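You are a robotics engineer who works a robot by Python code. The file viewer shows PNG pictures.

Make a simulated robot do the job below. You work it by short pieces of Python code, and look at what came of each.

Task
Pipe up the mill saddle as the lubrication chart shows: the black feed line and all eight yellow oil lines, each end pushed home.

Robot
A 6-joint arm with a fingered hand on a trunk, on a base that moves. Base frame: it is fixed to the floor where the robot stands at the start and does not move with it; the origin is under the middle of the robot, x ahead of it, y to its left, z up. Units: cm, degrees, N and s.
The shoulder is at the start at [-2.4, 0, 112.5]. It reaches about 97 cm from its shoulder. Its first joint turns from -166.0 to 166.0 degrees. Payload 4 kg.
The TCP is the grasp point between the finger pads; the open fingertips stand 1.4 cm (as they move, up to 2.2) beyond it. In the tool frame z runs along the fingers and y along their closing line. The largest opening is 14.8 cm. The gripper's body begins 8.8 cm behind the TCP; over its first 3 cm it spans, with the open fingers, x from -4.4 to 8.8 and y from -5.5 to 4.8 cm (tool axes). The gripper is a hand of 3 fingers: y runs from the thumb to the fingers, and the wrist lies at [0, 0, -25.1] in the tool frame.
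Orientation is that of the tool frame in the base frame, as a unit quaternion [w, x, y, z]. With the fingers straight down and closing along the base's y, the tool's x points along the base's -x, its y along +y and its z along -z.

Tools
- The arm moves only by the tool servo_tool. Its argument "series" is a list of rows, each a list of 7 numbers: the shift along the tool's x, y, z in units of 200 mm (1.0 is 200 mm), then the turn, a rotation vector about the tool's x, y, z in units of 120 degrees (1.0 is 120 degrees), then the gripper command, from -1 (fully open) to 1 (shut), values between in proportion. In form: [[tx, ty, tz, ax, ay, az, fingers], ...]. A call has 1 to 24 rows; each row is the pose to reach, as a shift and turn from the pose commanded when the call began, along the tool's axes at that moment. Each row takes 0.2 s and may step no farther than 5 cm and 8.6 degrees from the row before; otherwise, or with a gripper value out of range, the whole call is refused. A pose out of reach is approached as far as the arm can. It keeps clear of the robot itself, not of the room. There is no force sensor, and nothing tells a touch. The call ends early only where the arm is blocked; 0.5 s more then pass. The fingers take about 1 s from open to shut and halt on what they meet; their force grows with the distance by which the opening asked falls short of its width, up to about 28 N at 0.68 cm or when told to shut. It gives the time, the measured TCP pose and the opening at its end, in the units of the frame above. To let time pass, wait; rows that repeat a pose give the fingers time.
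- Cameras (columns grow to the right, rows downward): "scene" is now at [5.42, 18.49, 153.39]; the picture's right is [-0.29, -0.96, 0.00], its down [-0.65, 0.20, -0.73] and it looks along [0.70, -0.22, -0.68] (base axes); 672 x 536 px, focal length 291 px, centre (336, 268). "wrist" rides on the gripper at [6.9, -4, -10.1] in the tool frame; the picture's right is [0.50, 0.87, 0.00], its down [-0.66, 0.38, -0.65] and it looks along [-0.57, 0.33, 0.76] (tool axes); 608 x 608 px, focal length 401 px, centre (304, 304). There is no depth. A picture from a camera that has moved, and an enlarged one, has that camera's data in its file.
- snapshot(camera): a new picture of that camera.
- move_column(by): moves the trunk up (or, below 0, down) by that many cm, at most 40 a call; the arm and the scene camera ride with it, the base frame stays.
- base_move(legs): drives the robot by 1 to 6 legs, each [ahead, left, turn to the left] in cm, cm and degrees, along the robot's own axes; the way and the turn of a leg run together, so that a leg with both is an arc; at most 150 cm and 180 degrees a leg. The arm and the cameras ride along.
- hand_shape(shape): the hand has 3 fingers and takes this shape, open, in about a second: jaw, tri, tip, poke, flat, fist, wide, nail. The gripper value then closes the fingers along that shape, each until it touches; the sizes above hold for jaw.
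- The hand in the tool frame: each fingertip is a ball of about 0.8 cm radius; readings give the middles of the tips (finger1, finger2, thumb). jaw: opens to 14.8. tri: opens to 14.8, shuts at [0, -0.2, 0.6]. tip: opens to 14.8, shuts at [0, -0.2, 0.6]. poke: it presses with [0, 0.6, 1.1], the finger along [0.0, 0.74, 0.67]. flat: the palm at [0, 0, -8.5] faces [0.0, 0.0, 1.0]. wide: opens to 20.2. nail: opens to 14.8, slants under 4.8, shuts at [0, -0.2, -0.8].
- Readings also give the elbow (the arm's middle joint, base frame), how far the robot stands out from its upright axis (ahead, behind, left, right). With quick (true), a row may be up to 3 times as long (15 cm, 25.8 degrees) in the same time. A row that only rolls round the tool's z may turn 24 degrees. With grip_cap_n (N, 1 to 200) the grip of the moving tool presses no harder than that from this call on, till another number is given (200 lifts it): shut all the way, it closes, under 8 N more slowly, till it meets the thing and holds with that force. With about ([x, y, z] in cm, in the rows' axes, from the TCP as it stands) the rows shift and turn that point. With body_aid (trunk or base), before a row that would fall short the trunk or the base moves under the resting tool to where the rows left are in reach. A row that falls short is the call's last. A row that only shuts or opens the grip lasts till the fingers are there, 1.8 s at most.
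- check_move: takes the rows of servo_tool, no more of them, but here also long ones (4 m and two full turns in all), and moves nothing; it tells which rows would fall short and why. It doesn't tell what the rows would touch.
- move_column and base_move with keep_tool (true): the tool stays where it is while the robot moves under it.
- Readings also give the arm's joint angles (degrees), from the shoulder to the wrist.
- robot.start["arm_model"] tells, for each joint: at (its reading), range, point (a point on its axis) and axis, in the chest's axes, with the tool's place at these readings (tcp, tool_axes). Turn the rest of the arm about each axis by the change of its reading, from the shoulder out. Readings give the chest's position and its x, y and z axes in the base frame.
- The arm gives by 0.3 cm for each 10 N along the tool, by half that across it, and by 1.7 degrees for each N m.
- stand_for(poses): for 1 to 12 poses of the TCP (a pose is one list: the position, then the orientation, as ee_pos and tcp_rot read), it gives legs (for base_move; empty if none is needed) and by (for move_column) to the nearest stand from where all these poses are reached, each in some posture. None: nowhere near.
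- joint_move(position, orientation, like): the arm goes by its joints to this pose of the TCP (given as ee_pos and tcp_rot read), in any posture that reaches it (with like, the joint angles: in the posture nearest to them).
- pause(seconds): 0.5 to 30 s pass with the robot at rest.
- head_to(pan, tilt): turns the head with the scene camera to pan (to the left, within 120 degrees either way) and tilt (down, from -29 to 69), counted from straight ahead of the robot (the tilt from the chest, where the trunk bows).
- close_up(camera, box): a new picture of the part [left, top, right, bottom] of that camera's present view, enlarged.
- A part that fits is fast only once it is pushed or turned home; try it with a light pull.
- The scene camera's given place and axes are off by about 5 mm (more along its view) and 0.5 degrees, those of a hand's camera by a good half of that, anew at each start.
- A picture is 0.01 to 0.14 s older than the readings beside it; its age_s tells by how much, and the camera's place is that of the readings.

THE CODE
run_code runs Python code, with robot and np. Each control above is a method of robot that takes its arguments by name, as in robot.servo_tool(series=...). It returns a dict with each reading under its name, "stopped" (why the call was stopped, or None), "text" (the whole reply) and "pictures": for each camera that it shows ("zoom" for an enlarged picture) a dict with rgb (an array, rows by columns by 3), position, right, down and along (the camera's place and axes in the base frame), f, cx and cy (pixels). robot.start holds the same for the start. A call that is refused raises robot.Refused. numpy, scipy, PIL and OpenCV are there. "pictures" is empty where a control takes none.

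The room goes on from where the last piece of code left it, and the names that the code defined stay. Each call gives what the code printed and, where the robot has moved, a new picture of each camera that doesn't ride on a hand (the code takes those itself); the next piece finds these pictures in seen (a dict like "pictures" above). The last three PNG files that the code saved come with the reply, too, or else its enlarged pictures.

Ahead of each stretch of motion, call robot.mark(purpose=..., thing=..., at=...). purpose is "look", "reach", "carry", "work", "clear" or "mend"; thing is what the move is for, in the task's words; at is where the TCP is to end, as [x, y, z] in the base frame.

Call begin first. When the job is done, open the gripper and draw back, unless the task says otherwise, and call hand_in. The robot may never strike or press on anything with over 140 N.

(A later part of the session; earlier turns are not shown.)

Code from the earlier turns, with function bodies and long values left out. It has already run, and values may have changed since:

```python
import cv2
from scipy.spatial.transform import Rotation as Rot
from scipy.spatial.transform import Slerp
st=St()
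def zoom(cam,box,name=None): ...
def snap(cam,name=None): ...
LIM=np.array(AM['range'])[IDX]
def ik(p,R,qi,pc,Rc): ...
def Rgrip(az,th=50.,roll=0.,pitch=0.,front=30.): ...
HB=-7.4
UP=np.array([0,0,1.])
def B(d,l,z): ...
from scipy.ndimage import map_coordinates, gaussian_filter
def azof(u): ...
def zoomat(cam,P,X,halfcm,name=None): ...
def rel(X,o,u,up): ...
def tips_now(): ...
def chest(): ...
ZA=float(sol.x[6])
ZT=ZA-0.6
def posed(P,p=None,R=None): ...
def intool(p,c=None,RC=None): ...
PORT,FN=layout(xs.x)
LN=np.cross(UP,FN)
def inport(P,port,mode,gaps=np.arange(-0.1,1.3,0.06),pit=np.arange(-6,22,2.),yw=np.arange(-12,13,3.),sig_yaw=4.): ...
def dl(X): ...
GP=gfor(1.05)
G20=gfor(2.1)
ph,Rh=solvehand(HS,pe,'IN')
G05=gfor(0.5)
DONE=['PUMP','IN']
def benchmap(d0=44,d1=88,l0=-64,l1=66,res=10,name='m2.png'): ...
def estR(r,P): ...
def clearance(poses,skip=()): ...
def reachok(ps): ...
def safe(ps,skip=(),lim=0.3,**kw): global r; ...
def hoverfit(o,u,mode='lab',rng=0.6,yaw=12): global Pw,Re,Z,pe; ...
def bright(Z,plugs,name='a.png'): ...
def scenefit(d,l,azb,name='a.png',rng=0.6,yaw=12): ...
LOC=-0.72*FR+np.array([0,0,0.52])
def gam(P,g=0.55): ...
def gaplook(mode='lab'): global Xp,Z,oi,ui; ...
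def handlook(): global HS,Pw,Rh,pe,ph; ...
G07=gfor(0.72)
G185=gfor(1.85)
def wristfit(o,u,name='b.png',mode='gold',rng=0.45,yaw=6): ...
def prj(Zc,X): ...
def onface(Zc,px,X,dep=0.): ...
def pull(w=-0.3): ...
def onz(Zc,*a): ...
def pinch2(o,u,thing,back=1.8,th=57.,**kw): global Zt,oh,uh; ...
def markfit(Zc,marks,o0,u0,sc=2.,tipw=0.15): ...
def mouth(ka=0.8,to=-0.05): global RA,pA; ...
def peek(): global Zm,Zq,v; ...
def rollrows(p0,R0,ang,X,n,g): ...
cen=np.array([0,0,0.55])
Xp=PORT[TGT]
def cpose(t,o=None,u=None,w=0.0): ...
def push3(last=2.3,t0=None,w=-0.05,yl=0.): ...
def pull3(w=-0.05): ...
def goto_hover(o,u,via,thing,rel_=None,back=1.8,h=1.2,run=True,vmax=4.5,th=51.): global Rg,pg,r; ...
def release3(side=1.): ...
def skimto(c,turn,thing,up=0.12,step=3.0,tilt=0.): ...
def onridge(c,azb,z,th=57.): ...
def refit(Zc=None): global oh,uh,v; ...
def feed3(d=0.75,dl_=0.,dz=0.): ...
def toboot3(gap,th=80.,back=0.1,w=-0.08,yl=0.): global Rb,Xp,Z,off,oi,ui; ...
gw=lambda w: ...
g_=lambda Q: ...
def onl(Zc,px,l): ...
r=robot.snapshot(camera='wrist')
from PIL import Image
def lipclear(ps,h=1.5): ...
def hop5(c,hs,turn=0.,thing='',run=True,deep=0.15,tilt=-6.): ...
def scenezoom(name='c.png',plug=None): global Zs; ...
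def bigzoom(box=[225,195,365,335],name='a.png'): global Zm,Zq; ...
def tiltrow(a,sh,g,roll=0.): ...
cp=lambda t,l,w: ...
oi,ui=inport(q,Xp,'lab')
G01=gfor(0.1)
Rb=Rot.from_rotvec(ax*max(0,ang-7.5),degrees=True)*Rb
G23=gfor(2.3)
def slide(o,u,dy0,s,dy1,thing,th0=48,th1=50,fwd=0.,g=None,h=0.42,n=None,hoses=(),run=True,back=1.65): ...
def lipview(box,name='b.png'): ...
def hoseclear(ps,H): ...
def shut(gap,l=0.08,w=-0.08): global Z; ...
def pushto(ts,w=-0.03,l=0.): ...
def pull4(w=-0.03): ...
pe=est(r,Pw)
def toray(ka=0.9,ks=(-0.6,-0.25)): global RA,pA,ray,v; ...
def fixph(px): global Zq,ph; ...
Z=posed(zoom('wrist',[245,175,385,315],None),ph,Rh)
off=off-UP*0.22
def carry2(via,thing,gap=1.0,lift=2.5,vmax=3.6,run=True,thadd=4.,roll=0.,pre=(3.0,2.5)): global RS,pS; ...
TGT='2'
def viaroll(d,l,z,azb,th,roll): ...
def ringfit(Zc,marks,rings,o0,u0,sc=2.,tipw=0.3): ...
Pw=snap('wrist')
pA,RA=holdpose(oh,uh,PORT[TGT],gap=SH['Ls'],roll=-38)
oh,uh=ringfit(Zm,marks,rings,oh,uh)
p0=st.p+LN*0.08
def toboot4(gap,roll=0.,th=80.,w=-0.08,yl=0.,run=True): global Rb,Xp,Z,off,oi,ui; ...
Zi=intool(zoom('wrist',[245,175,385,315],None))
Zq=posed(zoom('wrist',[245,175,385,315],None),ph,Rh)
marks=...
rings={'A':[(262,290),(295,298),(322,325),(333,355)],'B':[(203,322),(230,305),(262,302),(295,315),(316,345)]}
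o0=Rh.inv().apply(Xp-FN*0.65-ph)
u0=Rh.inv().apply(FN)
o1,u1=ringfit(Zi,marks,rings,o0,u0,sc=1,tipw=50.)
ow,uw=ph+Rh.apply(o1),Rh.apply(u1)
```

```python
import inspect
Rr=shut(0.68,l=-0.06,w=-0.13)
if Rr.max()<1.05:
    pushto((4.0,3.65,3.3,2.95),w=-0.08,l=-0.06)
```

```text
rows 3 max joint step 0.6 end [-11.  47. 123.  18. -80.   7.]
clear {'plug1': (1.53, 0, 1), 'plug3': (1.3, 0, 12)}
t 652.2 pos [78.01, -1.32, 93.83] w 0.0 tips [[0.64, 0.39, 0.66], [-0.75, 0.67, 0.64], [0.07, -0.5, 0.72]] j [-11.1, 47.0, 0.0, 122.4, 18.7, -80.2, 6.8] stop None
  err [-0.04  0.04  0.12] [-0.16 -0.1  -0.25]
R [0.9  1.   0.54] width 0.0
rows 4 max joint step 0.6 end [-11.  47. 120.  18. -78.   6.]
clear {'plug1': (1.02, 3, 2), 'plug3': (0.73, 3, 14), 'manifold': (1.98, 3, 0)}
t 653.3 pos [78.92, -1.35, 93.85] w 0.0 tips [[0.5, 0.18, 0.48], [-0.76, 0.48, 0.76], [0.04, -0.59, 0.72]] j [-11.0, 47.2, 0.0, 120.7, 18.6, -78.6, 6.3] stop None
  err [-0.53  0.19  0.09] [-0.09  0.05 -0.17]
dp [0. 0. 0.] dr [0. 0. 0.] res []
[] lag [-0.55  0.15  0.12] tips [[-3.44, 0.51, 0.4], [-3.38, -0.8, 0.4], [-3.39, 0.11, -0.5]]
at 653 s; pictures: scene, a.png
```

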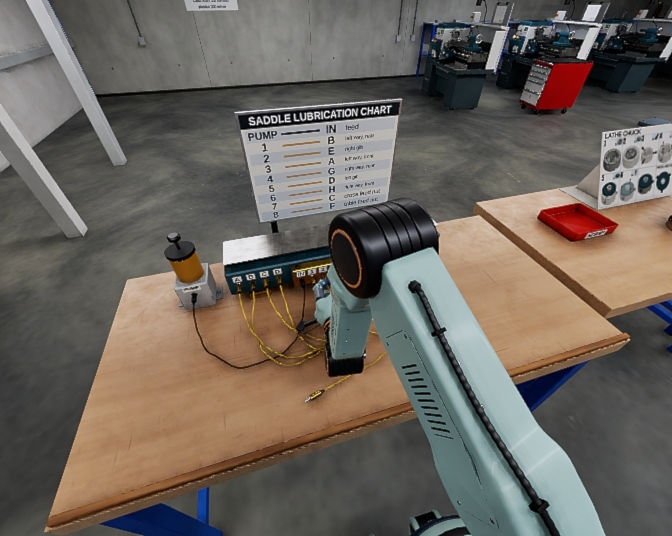

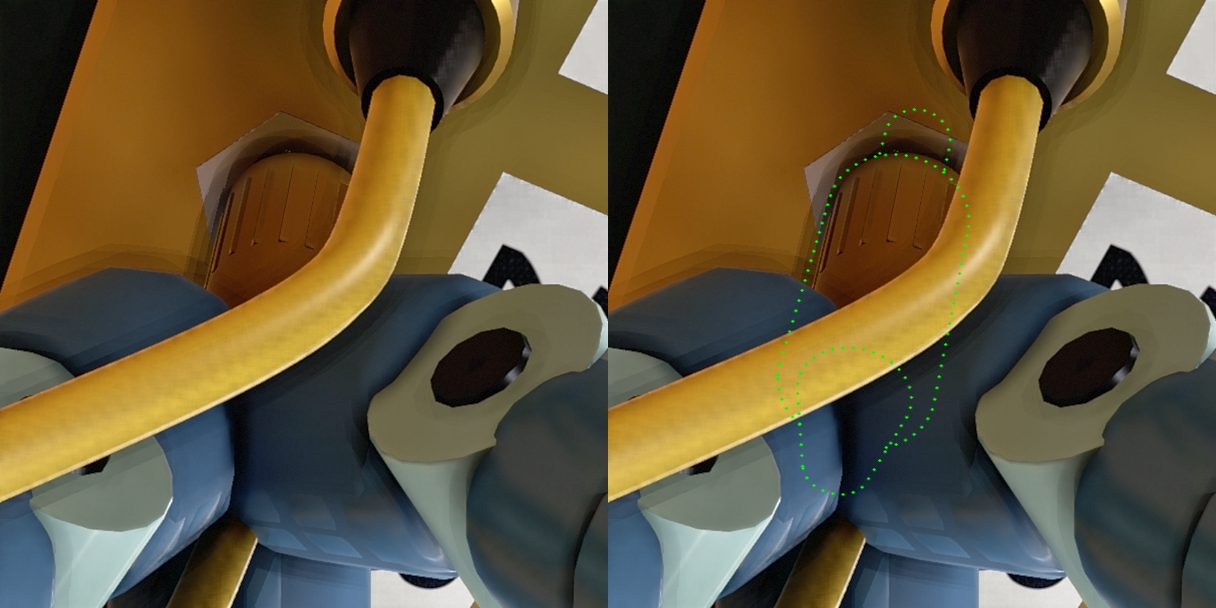

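```python
pushto((2.6,2.4),w=-0.08,l=-0.08)
a1=np.array(Image.open('a.png'))[:,:608]
robot.mark(purpose='work',thing='yellow oil line end in port 2 (light pull check)',at=cpose(3.9,w=-0.08).tolist())
pushto((3.15,3.65,3.9),w=-0.08,l=-0.08)
a2=np.array(Image.open('a.png'))[:,:608]
Image.fromarray(np.hstack([a1,a2])).save('a.png')
```

```text
rows 2 max joint step 1.4 end [-10.  48. 119.  18. -77.   6.]
clear {'manifold': (1.43, 1, 0), 'plug1': (0.9, 1, 3), 'plug3': (0.49, 1, 14)}
t 654.0 pos [79.02, -1.48, 93.74] w 0.0 tips [[0.39, 0.3, 0.52], [-0.76, 0.48, 0.76], [0.01, -0.58, 0.7]] j [-10.8, 47.1, 0.0, 120.4, 18.4, -78.2, 6.2] stop None
  err [-0.98  0.15 -0.02] [-0.24  0.11  0.02]
dp [0. 0. 0.] dr [0. 0. 0.] res []
[] lag [-1.    0.12  0.14] tips [[-3.37, 0.34, 0.42], [-3.32, -0.86, 0.42], [-3.25, 0.16, -0.58]]
rows 3 max joint step 0.9 end [-11.  47. 121.  18. -79.   7.]
clear {'manifold': (2.18, 0, 0), 'plug1': (1.09, 0, 2), 'plug3': (0.82, 0, 14)}
t 655.0 pos [78.58, -1.29, 93.79] w 0.0 tips [[0.55, 0.28, 0.59], [-0.76, 0.48, 0.76], [0.01, -0.58, 0.7]] j [-11.1, 47.2, 0.0, 121.5, 18.7, -79.6, 6.5] stop None
  err [0.07 0.15 0.03] [-0.11 -0.18 -0.19]
dp [0. 0. 0.] dr [0. 0. 0.] res []
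[] lag [0.08 0.11 0.02] tips [[-3.62, 0.47, 0.31], [-3.65, -0.85, 0.31], [-3.67, 0.06, -0.69]]
at 655 s; pictures: scene, a.png
```

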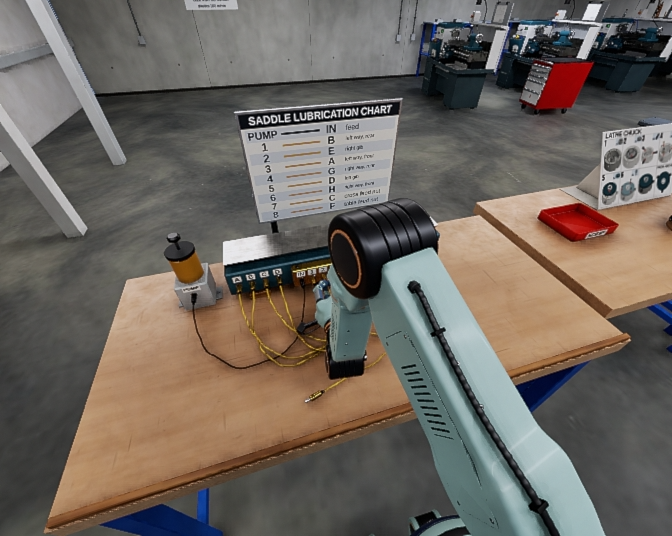

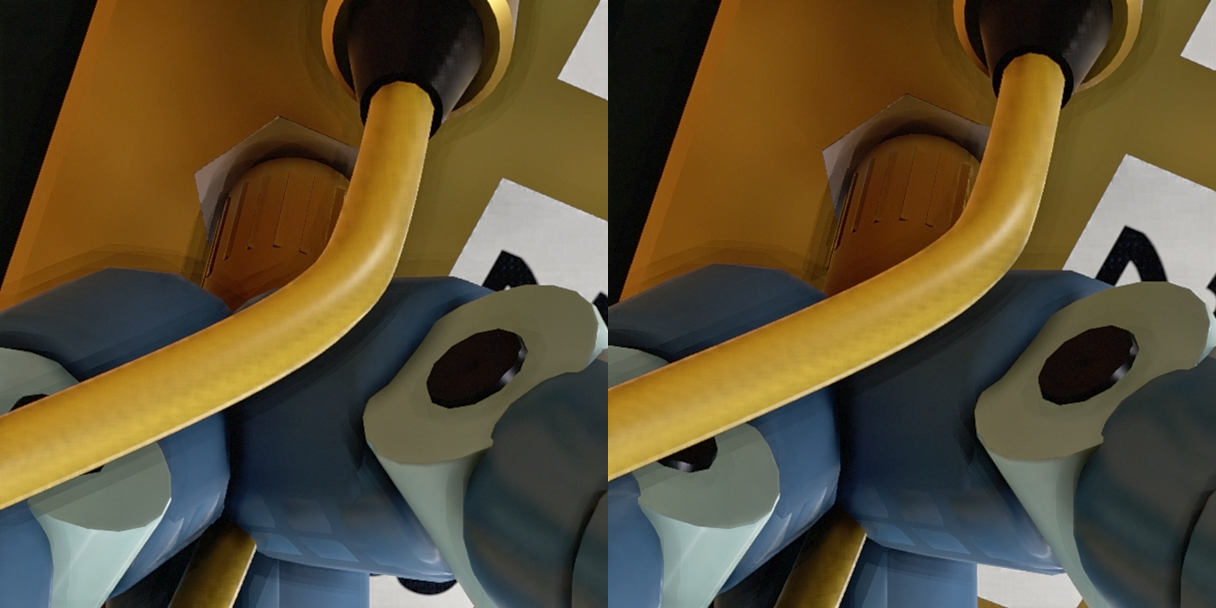

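```python
DONE.append('2')
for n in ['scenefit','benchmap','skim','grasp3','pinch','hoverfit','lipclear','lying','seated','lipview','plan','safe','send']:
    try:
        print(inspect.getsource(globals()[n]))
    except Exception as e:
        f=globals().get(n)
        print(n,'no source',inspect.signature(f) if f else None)
print(L2L if 'L2L' in globals() else None)
```

```text
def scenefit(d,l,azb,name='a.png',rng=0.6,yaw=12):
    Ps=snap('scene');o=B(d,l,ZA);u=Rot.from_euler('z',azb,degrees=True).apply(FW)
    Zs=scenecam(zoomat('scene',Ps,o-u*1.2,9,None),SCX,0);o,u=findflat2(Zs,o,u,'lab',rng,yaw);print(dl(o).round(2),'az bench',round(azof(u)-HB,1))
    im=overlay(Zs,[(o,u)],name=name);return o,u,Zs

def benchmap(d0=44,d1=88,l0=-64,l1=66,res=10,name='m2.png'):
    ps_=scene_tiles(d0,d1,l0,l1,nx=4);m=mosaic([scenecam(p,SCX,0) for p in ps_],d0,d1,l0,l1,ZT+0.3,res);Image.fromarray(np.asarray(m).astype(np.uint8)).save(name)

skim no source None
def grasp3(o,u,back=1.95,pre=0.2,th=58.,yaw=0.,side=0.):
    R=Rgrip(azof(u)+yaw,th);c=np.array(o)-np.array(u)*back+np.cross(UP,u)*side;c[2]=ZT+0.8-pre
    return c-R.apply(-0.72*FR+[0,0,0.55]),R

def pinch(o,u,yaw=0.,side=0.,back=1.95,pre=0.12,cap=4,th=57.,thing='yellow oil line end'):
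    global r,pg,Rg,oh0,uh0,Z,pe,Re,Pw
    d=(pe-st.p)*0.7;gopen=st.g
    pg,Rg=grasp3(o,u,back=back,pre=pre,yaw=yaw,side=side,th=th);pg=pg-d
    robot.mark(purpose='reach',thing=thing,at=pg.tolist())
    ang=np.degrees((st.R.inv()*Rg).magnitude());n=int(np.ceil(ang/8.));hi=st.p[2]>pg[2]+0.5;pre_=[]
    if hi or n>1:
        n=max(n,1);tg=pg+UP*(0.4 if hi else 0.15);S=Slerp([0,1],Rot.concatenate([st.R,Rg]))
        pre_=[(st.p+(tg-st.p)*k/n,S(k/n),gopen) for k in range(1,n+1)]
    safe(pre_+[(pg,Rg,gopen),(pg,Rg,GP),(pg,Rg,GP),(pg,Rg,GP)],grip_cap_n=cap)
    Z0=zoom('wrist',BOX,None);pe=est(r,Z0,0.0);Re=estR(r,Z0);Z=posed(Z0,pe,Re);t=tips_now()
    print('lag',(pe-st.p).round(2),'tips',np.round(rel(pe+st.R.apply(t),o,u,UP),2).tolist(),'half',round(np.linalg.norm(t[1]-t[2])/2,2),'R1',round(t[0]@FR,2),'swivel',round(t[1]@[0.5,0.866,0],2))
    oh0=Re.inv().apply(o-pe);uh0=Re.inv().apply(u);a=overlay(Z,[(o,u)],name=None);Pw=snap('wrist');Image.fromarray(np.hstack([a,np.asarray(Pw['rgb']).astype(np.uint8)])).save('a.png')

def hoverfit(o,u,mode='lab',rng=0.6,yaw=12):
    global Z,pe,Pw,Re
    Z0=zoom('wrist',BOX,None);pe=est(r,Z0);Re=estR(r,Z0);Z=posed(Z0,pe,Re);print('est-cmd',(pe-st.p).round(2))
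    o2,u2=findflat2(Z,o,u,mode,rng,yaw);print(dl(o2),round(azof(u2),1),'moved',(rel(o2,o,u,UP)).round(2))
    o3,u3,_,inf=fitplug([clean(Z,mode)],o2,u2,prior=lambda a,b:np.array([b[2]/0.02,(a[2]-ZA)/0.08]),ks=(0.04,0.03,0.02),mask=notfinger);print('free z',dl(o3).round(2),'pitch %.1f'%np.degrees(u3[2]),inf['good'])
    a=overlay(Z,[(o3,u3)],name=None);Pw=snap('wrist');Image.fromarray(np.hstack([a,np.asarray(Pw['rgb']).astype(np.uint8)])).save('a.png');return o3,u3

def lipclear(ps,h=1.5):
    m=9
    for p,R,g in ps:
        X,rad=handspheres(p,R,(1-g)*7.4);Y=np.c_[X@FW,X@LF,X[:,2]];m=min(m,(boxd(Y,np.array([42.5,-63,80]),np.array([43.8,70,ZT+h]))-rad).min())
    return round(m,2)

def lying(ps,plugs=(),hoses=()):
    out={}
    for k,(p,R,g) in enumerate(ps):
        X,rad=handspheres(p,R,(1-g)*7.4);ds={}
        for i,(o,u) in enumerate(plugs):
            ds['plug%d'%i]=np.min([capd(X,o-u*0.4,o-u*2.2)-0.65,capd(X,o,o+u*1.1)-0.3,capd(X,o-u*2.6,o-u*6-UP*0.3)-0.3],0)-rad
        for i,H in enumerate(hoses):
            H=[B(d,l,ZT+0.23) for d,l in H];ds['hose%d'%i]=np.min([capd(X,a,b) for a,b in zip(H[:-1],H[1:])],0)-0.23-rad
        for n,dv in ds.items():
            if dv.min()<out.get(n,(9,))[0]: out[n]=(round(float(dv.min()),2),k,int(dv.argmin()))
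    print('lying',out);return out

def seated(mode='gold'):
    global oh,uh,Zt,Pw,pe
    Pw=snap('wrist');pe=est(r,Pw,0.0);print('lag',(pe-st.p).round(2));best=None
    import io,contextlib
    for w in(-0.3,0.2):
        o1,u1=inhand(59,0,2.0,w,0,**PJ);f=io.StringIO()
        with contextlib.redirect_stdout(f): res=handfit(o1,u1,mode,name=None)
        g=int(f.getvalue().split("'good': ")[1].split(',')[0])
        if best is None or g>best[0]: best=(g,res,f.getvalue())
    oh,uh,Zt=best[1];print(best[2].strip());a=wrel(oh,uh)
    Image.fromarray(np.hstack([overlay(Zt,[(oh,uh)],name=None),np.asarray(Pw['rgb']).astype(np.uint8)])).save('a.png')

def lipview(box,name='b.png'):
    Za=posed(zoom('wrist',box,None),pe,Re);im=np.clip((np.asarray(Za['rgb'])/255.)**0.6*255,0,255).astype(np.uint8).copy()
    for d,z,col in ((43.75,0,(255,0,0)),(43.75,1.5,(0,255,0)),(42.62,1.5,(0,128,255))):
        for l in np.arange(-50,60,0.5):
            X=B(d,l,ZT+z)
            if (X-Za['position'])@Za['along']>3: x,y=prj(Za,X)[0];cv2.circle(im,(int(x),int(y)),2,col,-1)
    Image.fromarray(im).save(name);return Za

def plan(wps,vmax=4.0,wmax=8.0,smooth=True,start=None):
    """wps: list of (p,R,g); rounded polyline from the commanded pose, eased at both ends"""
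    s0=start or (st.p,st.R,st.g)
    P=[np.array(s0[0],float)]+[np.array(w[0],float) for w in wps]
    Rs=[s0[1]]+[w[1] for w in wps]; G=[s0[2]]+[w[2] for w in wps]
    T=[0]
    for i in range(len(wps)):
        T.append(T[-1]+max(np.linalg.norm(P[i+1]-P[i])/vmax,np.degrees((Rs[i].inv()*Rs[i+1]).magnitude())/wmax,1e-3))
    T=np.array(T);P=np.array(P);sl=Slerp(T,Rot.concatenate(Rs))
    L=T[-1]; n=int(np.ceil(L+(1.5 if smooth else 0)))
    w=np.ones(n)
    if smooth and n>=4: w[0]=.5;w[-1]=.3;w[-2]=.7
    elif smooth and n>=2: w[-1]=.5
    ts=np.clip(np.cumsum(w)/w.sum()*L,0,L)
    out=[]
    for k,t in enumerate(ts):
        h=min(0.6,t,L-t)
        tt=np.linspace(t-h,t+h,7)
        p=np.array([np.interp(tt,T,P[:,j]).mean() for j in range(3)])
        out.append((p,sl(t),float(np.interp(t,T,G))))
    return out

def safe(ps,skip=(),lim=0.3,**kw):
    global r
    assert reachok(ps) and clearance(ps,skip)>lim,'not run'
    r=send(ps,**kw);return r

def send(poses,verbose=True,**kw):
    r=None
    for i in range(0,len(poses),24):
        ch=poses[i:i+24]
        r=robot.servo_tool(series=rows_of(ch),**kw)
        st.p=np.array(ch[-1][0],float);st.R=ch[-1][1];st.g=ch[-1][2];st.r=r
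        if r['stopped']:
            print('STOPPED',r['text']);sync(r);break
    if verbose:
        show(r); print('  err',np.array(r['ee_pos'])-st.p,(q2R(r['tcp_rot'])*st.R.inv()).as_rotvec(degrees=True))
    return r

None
at 655 s; pictures: none, as the robot has not moved
```

```python
o,u,Zs=scenefit(51.3,20.4,106)
benchmap(40,88,-45,45,res=12)
```

```text
good [101, 100, 45, 44, 39, 30, 28, 20, 17] score 0.729
[51.11 19.99 88.64] az bench 104.1
at 655 s; pictures: a.png, m2.png
```

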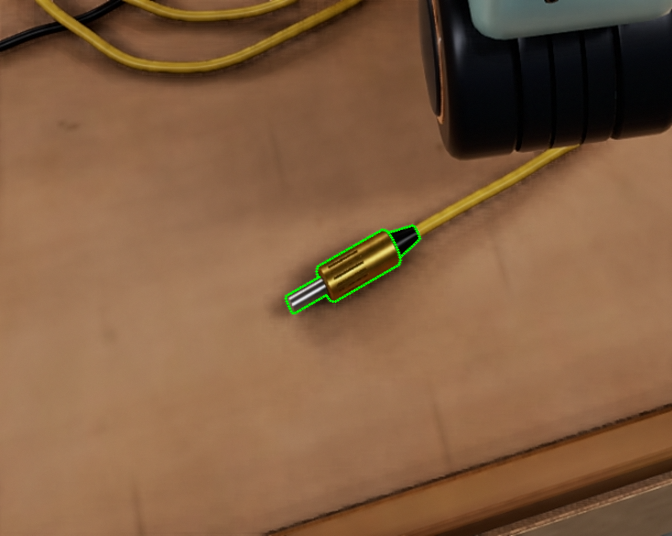

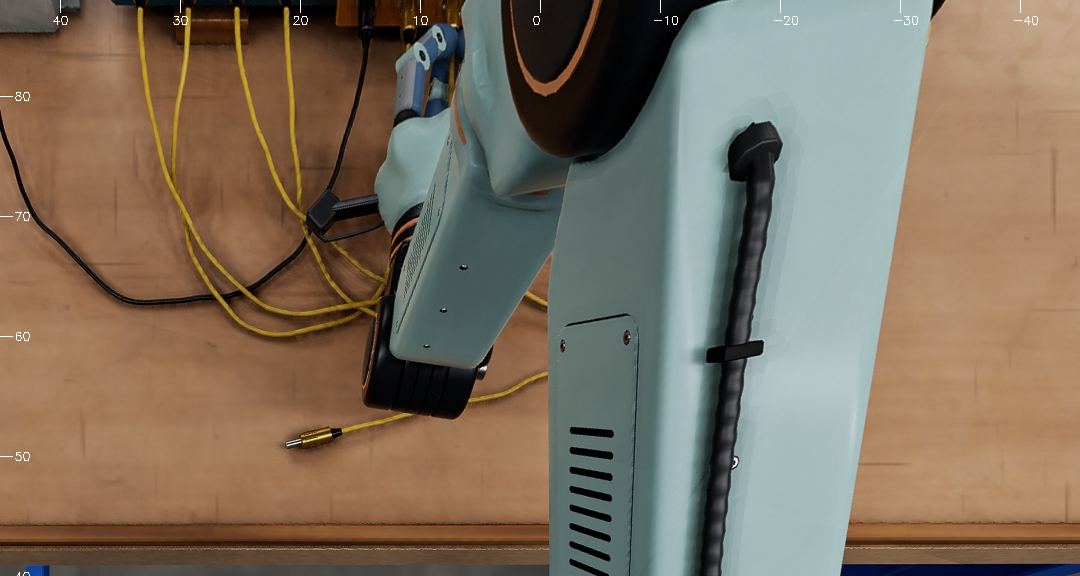

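```python
import types
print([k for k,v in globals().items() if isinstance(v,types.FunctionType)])
print({k:dl(v).round(2).tolist() for k,v in PORT.items()})
print(G20,G23,G185,GP,G07,G05,G01)
o8,u8=o.copy(),u.copy()
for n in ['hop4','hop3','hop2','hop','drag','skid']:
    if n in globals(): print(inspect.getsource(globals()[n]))
```

```text
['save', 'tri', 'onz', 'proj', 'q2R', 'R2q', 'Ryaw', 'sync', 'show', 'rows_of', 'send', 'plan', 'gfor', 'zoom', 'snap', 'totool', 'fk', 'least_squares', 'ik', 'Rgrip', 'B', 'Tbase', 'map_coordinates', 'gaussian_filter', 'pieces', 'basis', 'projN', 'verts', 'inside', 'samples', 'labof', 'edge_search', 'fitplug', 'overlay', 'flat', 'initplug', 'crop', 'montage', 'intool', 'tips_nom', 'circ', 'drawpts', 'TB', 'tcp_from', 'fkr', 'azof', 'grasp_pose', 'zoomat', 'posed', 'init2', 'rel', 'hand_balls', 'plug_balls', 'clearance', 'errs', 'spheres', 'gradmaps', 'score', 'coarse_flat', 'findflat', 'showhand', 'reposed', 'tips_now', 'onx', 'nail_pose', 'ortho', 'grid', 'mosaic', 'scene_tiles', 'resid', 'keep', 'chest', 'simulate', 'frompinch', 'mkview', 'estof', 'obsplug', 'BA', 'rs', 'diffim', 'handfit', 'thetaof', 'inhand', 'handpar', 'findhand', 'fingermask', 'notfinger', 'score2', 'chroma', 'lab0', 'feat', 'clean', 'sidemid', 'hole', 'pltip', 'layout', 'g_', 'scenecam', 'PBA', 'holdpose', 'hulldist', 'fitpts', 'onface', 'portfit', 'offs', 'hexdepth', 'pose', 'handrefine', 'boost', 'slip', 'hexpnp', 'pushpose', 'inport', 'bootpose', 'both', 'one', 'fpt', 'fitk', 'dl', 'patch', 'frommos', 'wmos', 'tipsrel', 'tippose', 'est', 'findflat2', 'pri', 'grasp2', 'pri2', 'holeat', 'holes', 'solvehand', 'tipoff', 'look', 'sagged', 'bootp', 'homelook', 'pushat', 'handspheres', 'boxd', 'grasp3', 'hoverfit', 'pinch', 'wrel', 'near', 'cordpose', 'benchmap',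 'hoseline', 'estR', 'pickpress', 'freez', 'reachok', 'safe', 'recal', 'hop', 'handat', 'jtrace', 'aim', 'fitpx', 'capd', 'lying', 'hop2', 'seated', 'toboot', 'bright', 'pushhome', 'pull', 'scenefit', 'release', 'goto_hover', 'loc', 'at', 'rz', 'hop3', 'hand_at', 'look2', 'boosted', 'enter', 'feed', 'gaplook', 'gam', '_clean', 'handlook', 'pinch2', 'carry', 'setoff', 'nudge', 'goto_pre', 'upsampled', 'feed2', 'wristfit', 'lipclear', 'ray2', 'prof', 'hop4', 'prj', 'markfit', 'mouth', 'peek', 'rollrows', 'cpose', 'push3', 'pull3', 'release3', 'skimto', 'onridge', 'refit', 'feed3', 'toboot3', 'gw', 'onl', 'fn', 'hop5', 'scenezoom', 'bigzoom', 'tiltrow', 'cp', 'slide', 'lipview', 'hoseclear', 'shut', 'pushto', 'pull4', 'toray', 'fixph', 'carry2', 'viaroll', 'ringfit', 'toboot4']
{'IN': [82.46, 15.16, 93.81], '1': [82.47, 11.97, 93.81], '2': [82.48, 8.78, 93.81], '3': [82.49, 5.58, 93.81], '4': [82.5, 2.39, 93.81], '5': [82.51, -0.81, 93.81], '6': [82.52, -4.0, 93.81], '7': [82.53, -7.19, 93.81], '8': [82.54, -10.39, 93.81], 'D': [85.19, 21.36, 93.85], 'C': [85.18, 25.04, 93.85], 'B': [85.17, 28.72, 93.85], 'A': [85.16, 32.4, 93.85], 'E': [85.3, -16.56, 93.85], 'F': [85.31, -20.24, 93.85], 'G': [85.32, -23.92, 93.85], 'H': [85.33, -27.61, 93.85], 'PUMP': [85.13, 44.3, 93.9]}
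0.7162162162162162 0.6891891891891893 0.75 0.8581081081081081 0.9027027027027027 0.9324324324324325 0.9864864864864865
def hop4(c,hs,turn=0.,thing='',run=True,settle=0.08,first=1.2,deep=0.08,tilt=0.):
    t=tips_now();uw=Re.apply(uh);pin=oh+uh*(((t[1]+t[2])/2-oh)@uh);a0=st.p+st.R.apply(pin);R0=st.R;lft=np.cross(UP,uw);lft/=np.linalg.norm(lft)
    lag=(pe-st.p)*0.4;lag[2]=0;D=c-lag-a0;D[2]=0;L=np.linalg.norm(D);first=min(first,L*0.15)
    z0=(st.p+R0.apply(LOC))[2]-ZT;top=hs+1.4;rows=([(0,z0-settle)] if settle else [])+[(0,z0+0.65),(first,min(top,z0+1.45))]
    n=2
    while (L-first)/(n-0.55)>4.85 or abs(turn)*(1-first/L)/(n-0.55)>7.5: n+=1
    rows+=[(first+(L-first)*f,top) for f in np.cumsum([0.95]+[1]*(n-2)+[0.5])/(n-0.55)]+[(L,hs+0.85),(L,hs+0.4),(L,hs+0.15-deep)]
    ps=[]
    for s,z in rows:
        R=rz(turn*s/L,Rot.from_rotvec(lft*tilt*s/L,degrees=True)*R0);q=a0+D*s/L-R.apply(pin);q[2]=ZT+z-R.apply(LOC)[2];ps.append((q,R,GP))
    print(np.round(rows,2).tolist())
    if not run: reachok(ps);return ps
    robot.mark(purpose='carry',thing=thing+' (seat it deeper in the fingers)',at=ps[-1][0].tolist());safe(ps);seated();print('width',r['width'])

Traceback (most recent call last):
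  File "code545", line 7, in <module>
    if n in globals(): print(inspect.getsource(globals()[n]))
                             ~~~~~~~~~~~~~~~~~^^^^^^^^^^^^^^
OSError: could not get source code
at 655 s; pictures: none, as the robot has not moved
```

```python
TH='yellow oil line from F, free end (to port 8)'
rel_=release3(1)
via=[viaroll(66,13,103,40,62,-22),viaroll(56,16.5,97,88,53,0)]
al=goto_hover(o8,u8,via,TH,rel_=rel_,back=1.7,run=False,th=50)
print(len(al),'lip',lipclear(al))
for d,l,az in ((51.5,18.3,104),(49.3,13,101),(48.5,13,100),(43.1,10,96),(43.1,10,99),(43.1,10,102)):
    R=Rgrip(HB+az,50 if d>44 else 56);p=B(d,l,ZT+(0.68 if d>44 else 2.2))-R.apply(LOC)
    q,e=ik(p,R,np.array([0,40,120,60,-80,0.]),*chest());print(d,l,az,q.round(0),round(e,2),lipclear([(p,R,GP)]))
print(LIM)
```

```text
[[-11.0, 47.0, 122.0, 19.0, -80.0, 6.0], [-14.0, 41.0, 127.0, 21.0, -79.0, 6.0], [-11.0, 27.0, 137.0, 9.0, -68.0, 12.0], [0.0, 14.0, 142.0, -27.0, -51.0, 39.0], [10.0, 14.0, 138.0, -71.0, -50.0, 66.0], [12.0, 20.0, 128.0, -104.0, -57.0, 83.0], [7.0, 28.0, 123.0, -122.0, -61.0, 84.0]] 15.2
rows 20 max joint step 15.2 end [   6.   33.  123. -121.  -58.   79.]
clear {'plug1': (2.82, 0, 24), 'plug2': (2.78, 0, 24)}
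20 lip 4.26
51.5 18.3 104 [   6.   34.  122. -120.  -57.   77.] 0.0 4.07
49.3 13 101 [  14.   33.  127. -122.  -58.   73.] 0.0 1.67
48.5 13 100 [  15.   33.  129. -121.  -57.   71.] 0.0 0.85
43.1 10 96 [  26.   32.  136. -122.  -61.   63.] 0.0 0.03
43.1 10 99 [  25.   32.  135. -125.  -62.   64.] 0.0 0.03
43.1 10 102 [  24.   33.  133. -127.  -63.   65.] 0.0 0.02
[[-164.  164.]
 [ -84.  118.]
 [   2.  147.]
 [-164.  164.]
 [-115.  115.]
 [-172.  172.]]
at 655 s; pictures: none, as the robot has not moved
```

```python
goto_hover(o8,u8,via,TH,rel_=rel_,back=1.7,th=50)
o8,u8=hoverfit(o8,u8,'gold')
```

```text
[[-11.0, 47.0, 122.0, 19.0, -80.0, 6.0], [-14.0, 41.0, 127.0, 21.0, -79.0, 6.0], [-11.0, 27.0, 137.0, 9.0, -68.0, 12.0], [0.0, 14.0, 142.0, -27.0, -51.0, 39.0], [10.0, 14.0, 138.0, -71.0, -50.0, 66.0], [12.0, 20.0, 128.0, -104.0, -57.0, 83.0], [7.0, 28.0, 123.0, -122.0, -61.0, 84.0]] 15.2
rows 20 max joint step 15.2 end [   6.   33.  123. -121.  -58.   79.]
clear {'plug1': (2.82, 0, 24), 'plug2': (2.78, 0, 24)}
t 660.0 pos [53.37, 11.47, 90.61] w 1.96 tips [[1.55, 0.95, 0.65], [-1.63, 0.94, 0.58], [0.03, -1.73, 0.66]] j [6.0, 32.6, 0.0, 122.7, -120.4, -58.0, 78.6] stop None
  err [-0.08 -0.12 -0.22] [-0.03 -0.24 -0.18]
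est-cmd [-0.01 -0.07 -0.07]
good [72, 72, 63, 45, 38, 33, 30, 27, 20] score 0.312
[51.13 20.16 88.64] 97.5 moved [[ 0.16 -0.06 -0.  ]]
free z [51.2  20.23 88.51] pitch -0.2 85
at 660 s; pictures: scene, a.png
```

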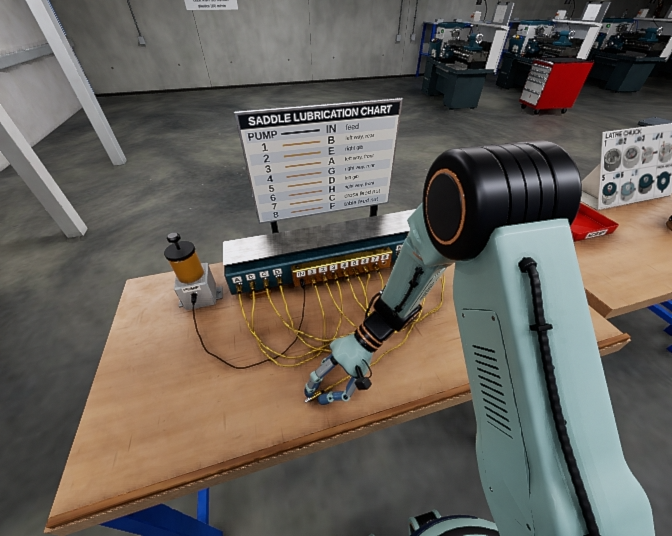

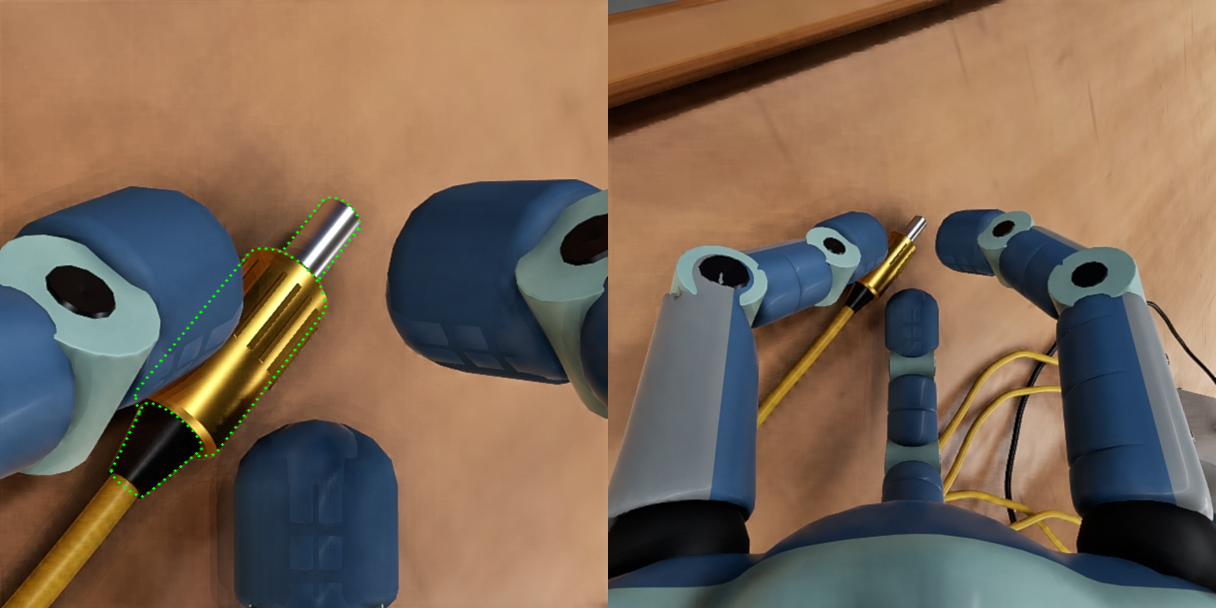

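```python
benchmap(40,88,-45,45,res=12)
```

```text
at 660 s; pictures: m2.png
```

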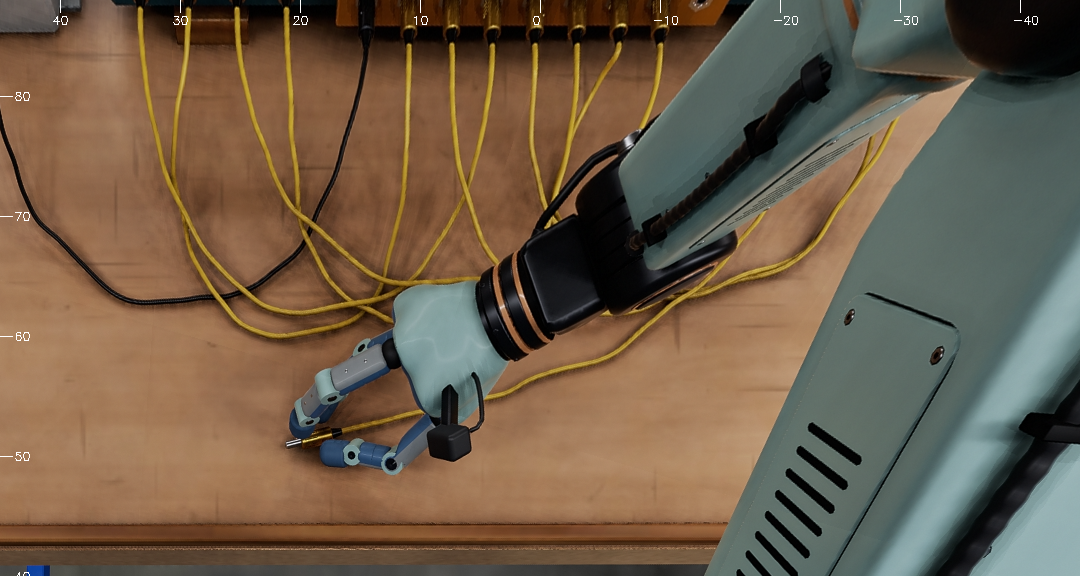

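```python
Ps=snap('scene');Zs=zoomat('scene',Ps,B(64,-12,ZT),14,None);Image.fromarray(np.asarray(Zs['rgb']).astype(np.uint8)).save('a.png')
```

```text
at 660 s; pictures: a.png
```

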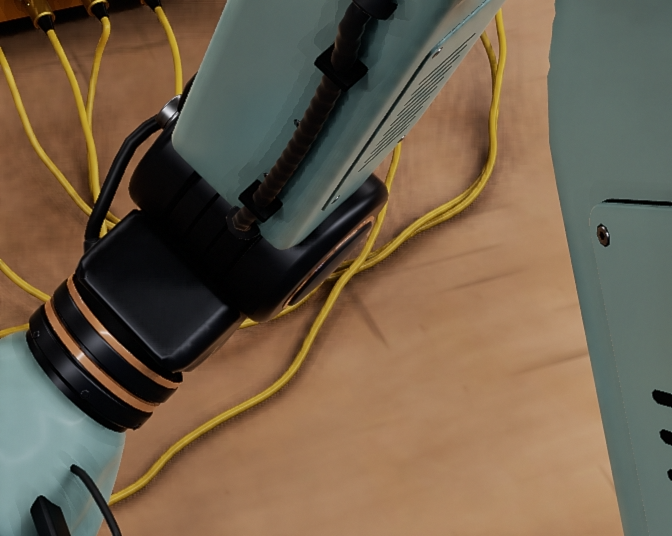

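```python
o8=B(51.17,20.19,ZA);u8=Rot.from_euler('z',97.5,degrees=True).apply([1.,0,0])
pinch2(o8,u8,TH,back=1.7,pre=0.17,th=50)
```

```text
rows 5 max joint step 1.3 end [   5.   35.  122. -120.  -58.   78.]
clear {}
t 661.3 pos [53.55, 11.74, 89.63] w 1.55 tips [[0.85, 0.48, 0.26], [-1.15, 0.91, 0.53], [-0.06, -1.22, 0.44]] j [5.5, 34.4, 0.0, 121.6, -120.6, -57.7, 78.0] stop None
  err [-0.02 -0.1   0.  ] [0.04 0.09 0.15]
lag [-0.08 -0.1   0.12] tips [[-0.83, 0.04, 1.57], [-1.72, -1.36, 0.27], [-1.81, 1.07, 0.37]] half 1.22 R1 0.92 swivel 0.16
s0 0.23 th,yaw,back,w,s [50.42 -0.75  1.86  0.34  0.25] {'good': 93, 'spigot': 26, 'of': 107} [93, 93, 93, 86, 74, 23]
tips rel plug [[-0.92, 0.21, 1.69], [-1.82, -1.19, 0.4], [-1.87, 1.24, 0.47]]
width 1.55
at 661 s; pictures: scene, a.png
```

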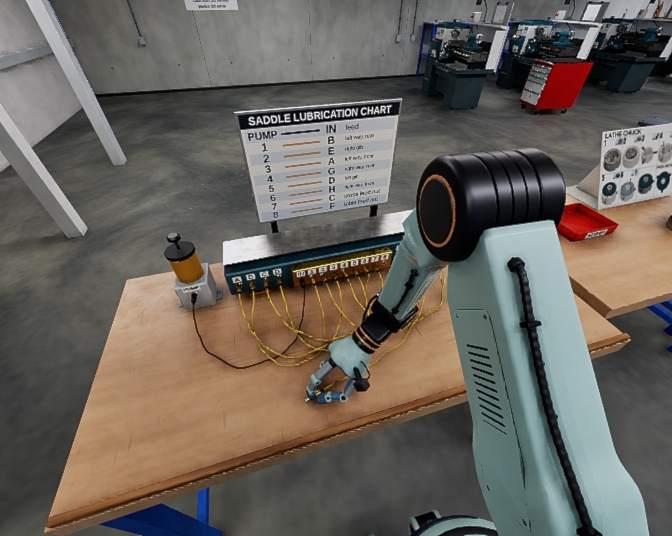

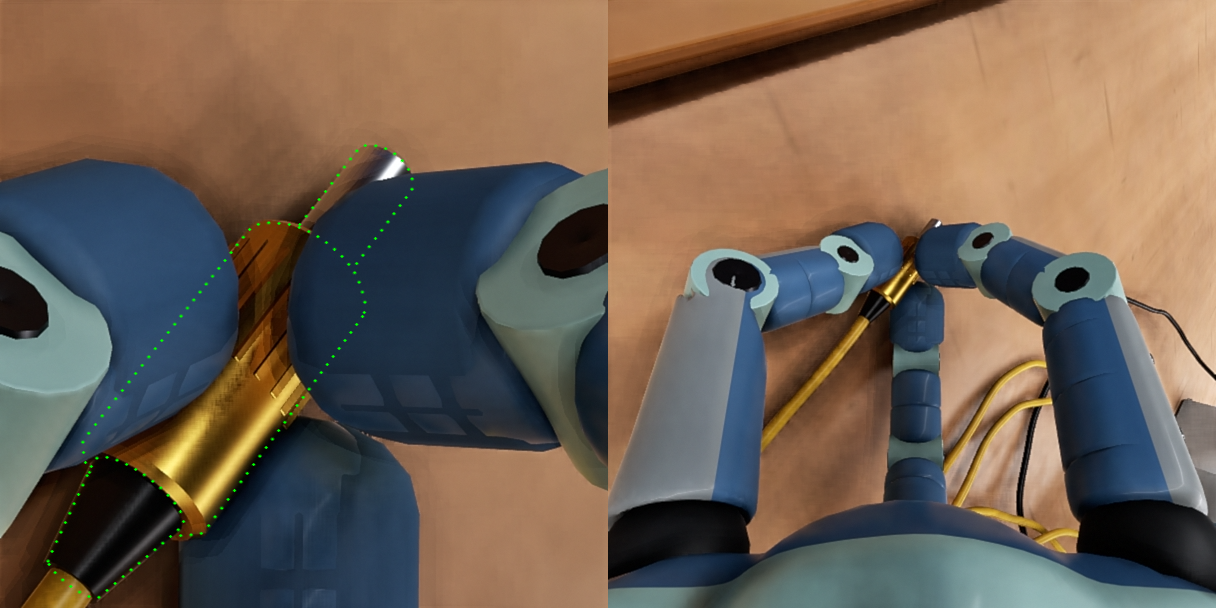

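```python
skimto(B(49.4,13.0,ZA),-2.5,TH,up=0.1,step=3.0)
```

```text
rows 4 max joint step 3.1 end [  14.   33.  126. -124.  -58.   73.]
clear {}
t 662.6 pos [50.53, 6.58, 89.77] w 1.44 tips [[0.85, 0.48, 0.26], [-1.21, 0.85, 0.58], [-0.06, -1.22, 0.44]] j [14.2, 33.3, 0.0, 125.6, -123.8, -58.4, 73.6] stop None
  err [0.12 0.   0.11] [-0.03 -0.01  0.06]
lag [ 0.16 -0.05  0.08]
s0 0.19 th,yaw,back,w,s [51.08 -0.13  1.81  0.18  0.17] {'good': 85, 'spigot': 24, 'of': 93} [85, 80, 72, 59, 54, 21]
tips rel plug [[-0.94, 0.11, 1.61], [-1.64, -1.24, 0.2], [-1.82, 1.19, 0.29]]
half 1.22 width 1.44 plug [49.02 14.7  88.65] 105.1
at 663 s; pictures: scene, a.png
```

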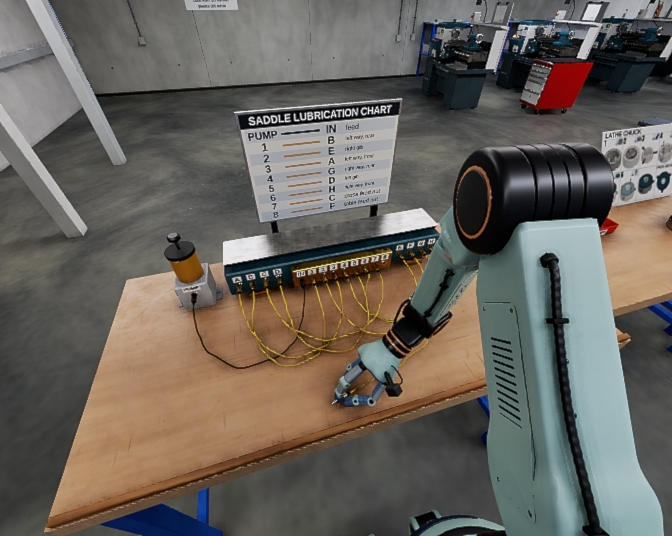

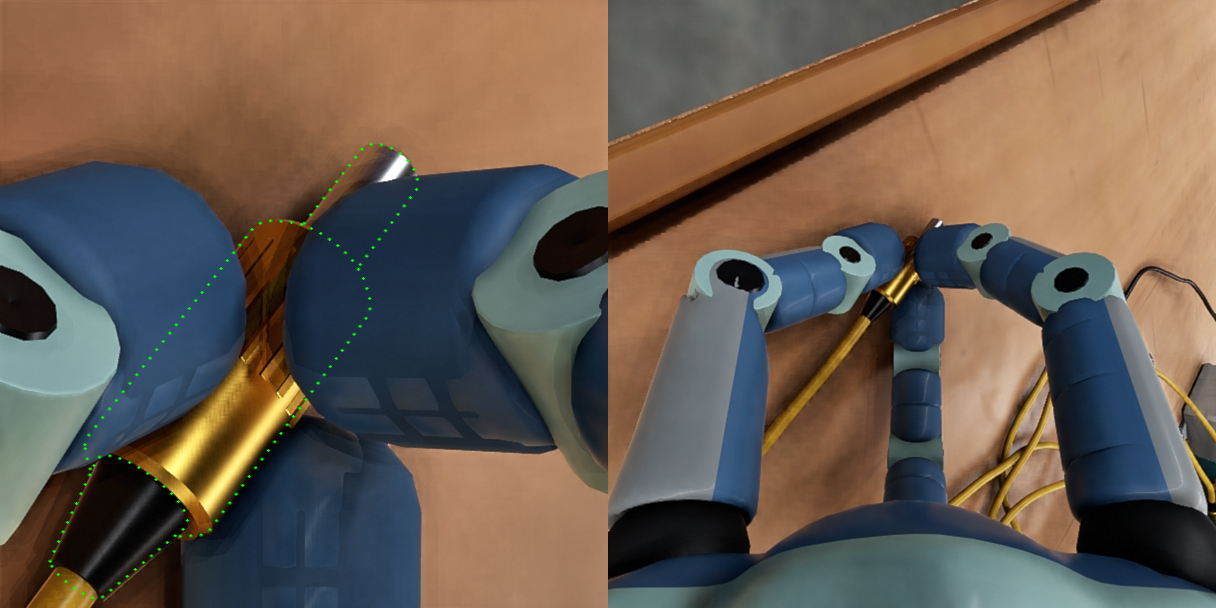

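```python
Za=lipview([0,0,304,304])
ps=hop5(B(43.1,10.2,ZA),1.5,turn=-9,thing=TH,run=False)
```

```text
[[0.0, 1.43, 0.05], [1.27, 2.65, 0.4], [5.84, 2.95, 0.8], [6.87, 2.5, 1.0], [6.87, 1.95, 1.0], [6.87, 1.5, 1.0]] lip [np.float64(1.93), np.float64(1.77), np.float64(0.69), np.float64(0.25), np.float64(-0.29), np.float64(-0.61)]
rows 6 max joint step 7.1 end [  26.   33.  138. -119.  -60.   61.]
at 663 s; pictures: scene, b.png
```

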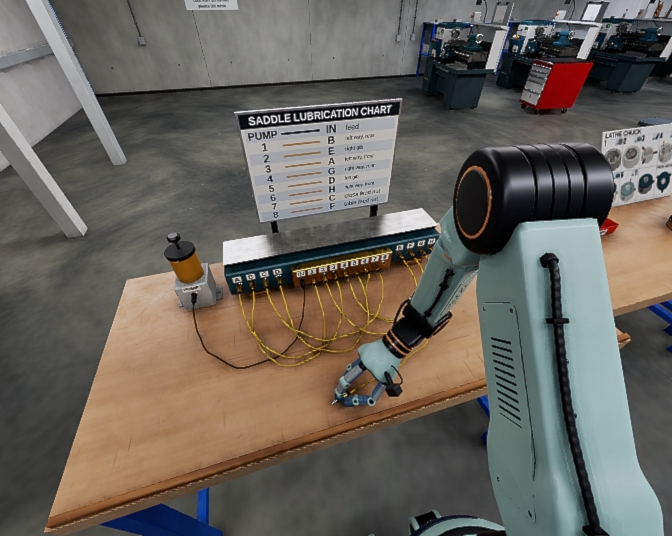

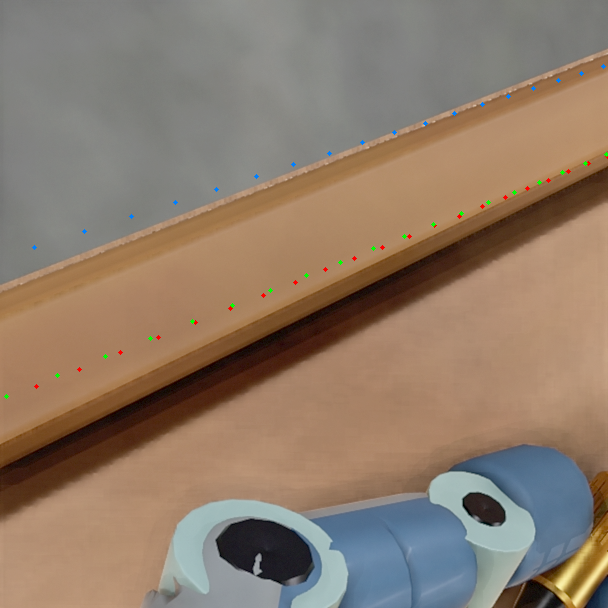

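```python
Re=estR(r,Pw);print(round(azof(Re.apply(uh))-HB,1))
Za=lipview([0,0,304,304])
```

```text
102.6
at 663 s; pictures: b.png
```

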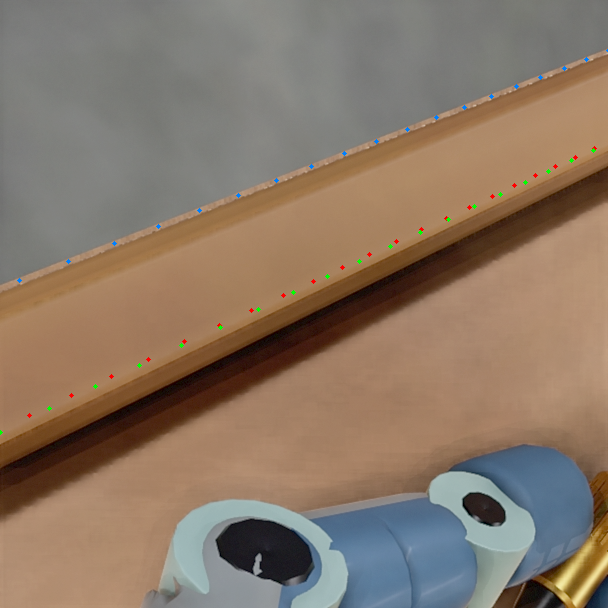

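```python
print('cam',dl(Za['position']).round(2),'pin',dl(pe+Re.apply(oh-uh*1.75)).round(2))
ds=np.arange(42.0,44.8,0.01);ls=np.arange(12,22,0.02)
def orth(Zc,z):
    X=np.array([[B(d,l,z) for l in ls] for d in ds]).reshape(-1,3);uv=prj(Zc,X)
    im=np.stack([map_coordinates(np.asarray(Zc['rgb'])[...,c].astype(float),[uv[:,1],uv[:,0]],order=1) for c in range(3)],-1).reshape(len(ds),len(ls),3);return im
im=orth(Za,ZT+1.5).astype(np.uint8).copy()
for d in np.arange(42.25,44.8,0.25):
    y=int((d-42)*100);cv2.line(im,(0,y),(15,y),(0,255,0),1);cv2.putText(im,'%.2f'%d,(17,y+4),0,0.35,(255,255,255),1)
Image.fromarray(cv2.resize(im,None,fx=2,fy=2)).save('b.png')
```

```text
cam [43.59  6.05 99.71] pin [49.47 13.   88.68]
at 663 s; pictures: b.png
```

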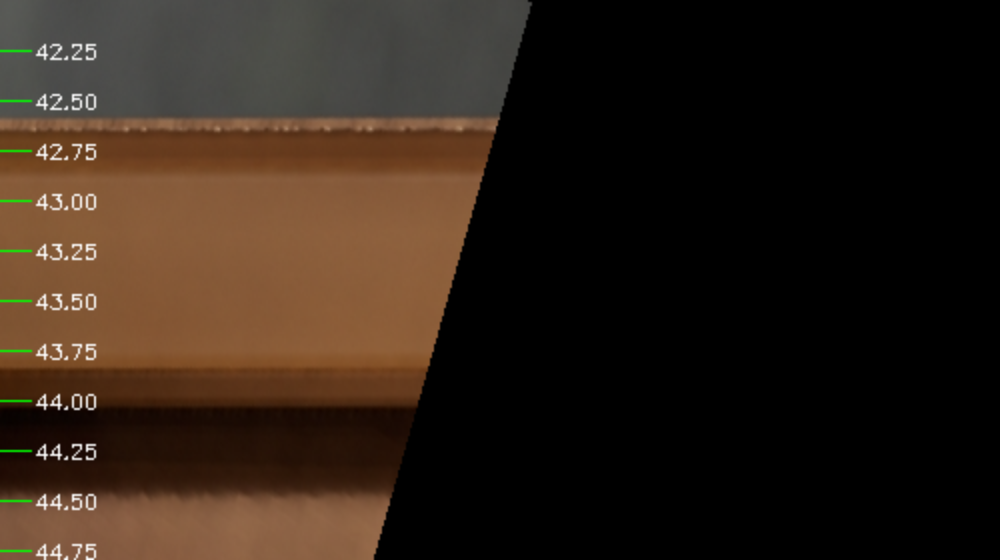

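```python
hop5(B(43.26,10.2,ZA),1.5,turn=-7.5,thing=TH)
Re=estR(r,Pw)
```

```text
[[0.0, 1.43, 0.05], [1.13, 2.65, 0.4], [5.72, 2.95, 0.8], [6.73, 2.5, 1.0], [6.73, 1.95, 1.0], [6.73, 1.5, 1.0]] lip [np.float64(1.94), np.float64(1.87), np.float64(0.68), np.float64(0.29), np.float64(-0.21), np.float64(-0.46)]
rows 6 max joint step 6.9 end [  26.   33.  137. -121.  -60.   61.]
clear {}
t 664.3 pos [44.05, 4.38, 90.56] w 1.08 tips [[1.12, 0.57, 0.64], [-0.41, 0.9, 0.34], [0.03, -1.34, 0.65]] j [25.8, 33.3, 0.0, 136.6, -120.6, -60.6, 61.1] stop None
  err [ 0.06 -0.08  0.13] [ 0.08 -0.29  0.16]
lag [ 0.07 -0.06  0.13]
s0 -0.10 th,yaw,back,w,s [45.59 -0.76  2.45 -0.37 -0.11] {'good': 34, 'spigot': 4, 'of': 38} [34, 33, 31, 29, 29, 13]
tips rel plug [[-0.96, -0.16, 0.93], [-2.06, -1.1, 0.32], [-2.37, 1.09, -0.46]]
width 1.08
at 664 s; pictures: scene, a.png
```

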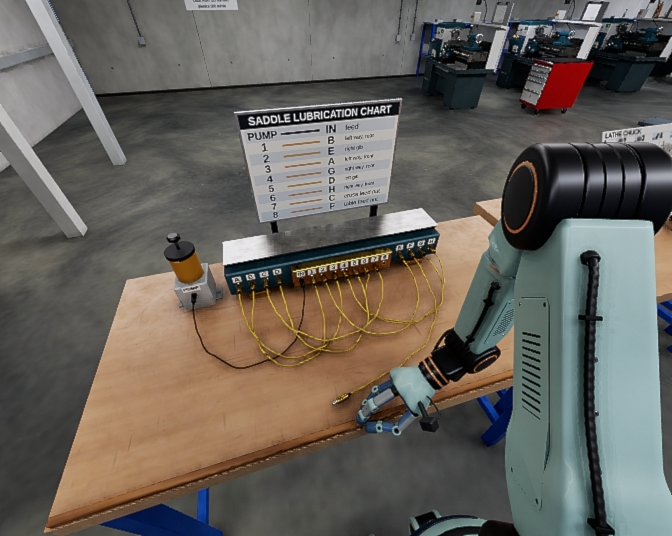

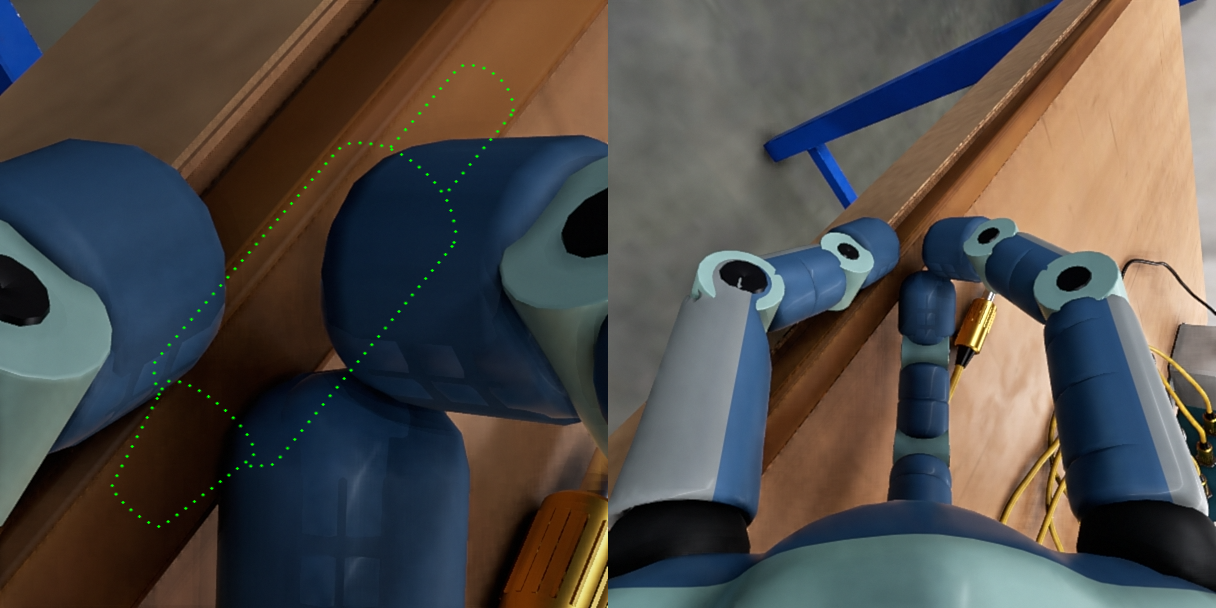

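```python
o8,u8,Zs=scenefit(49.0,14.5,103,rng=1.0,yaw=15)
o8w,u8w=wristfit(o8,u8)
```

```text
good [94, 68, 42, 40, 39, 31, 29, 20, 15] score 0.735
[48.88 14.43 88.65] az bench 102.9
good [111, 109, 108, 71, 66, 66, 61, 61, 48] score 0.262
[48.89 14.68 88.64] 102.6
at 664 s; pictures: a.png, b.png
```

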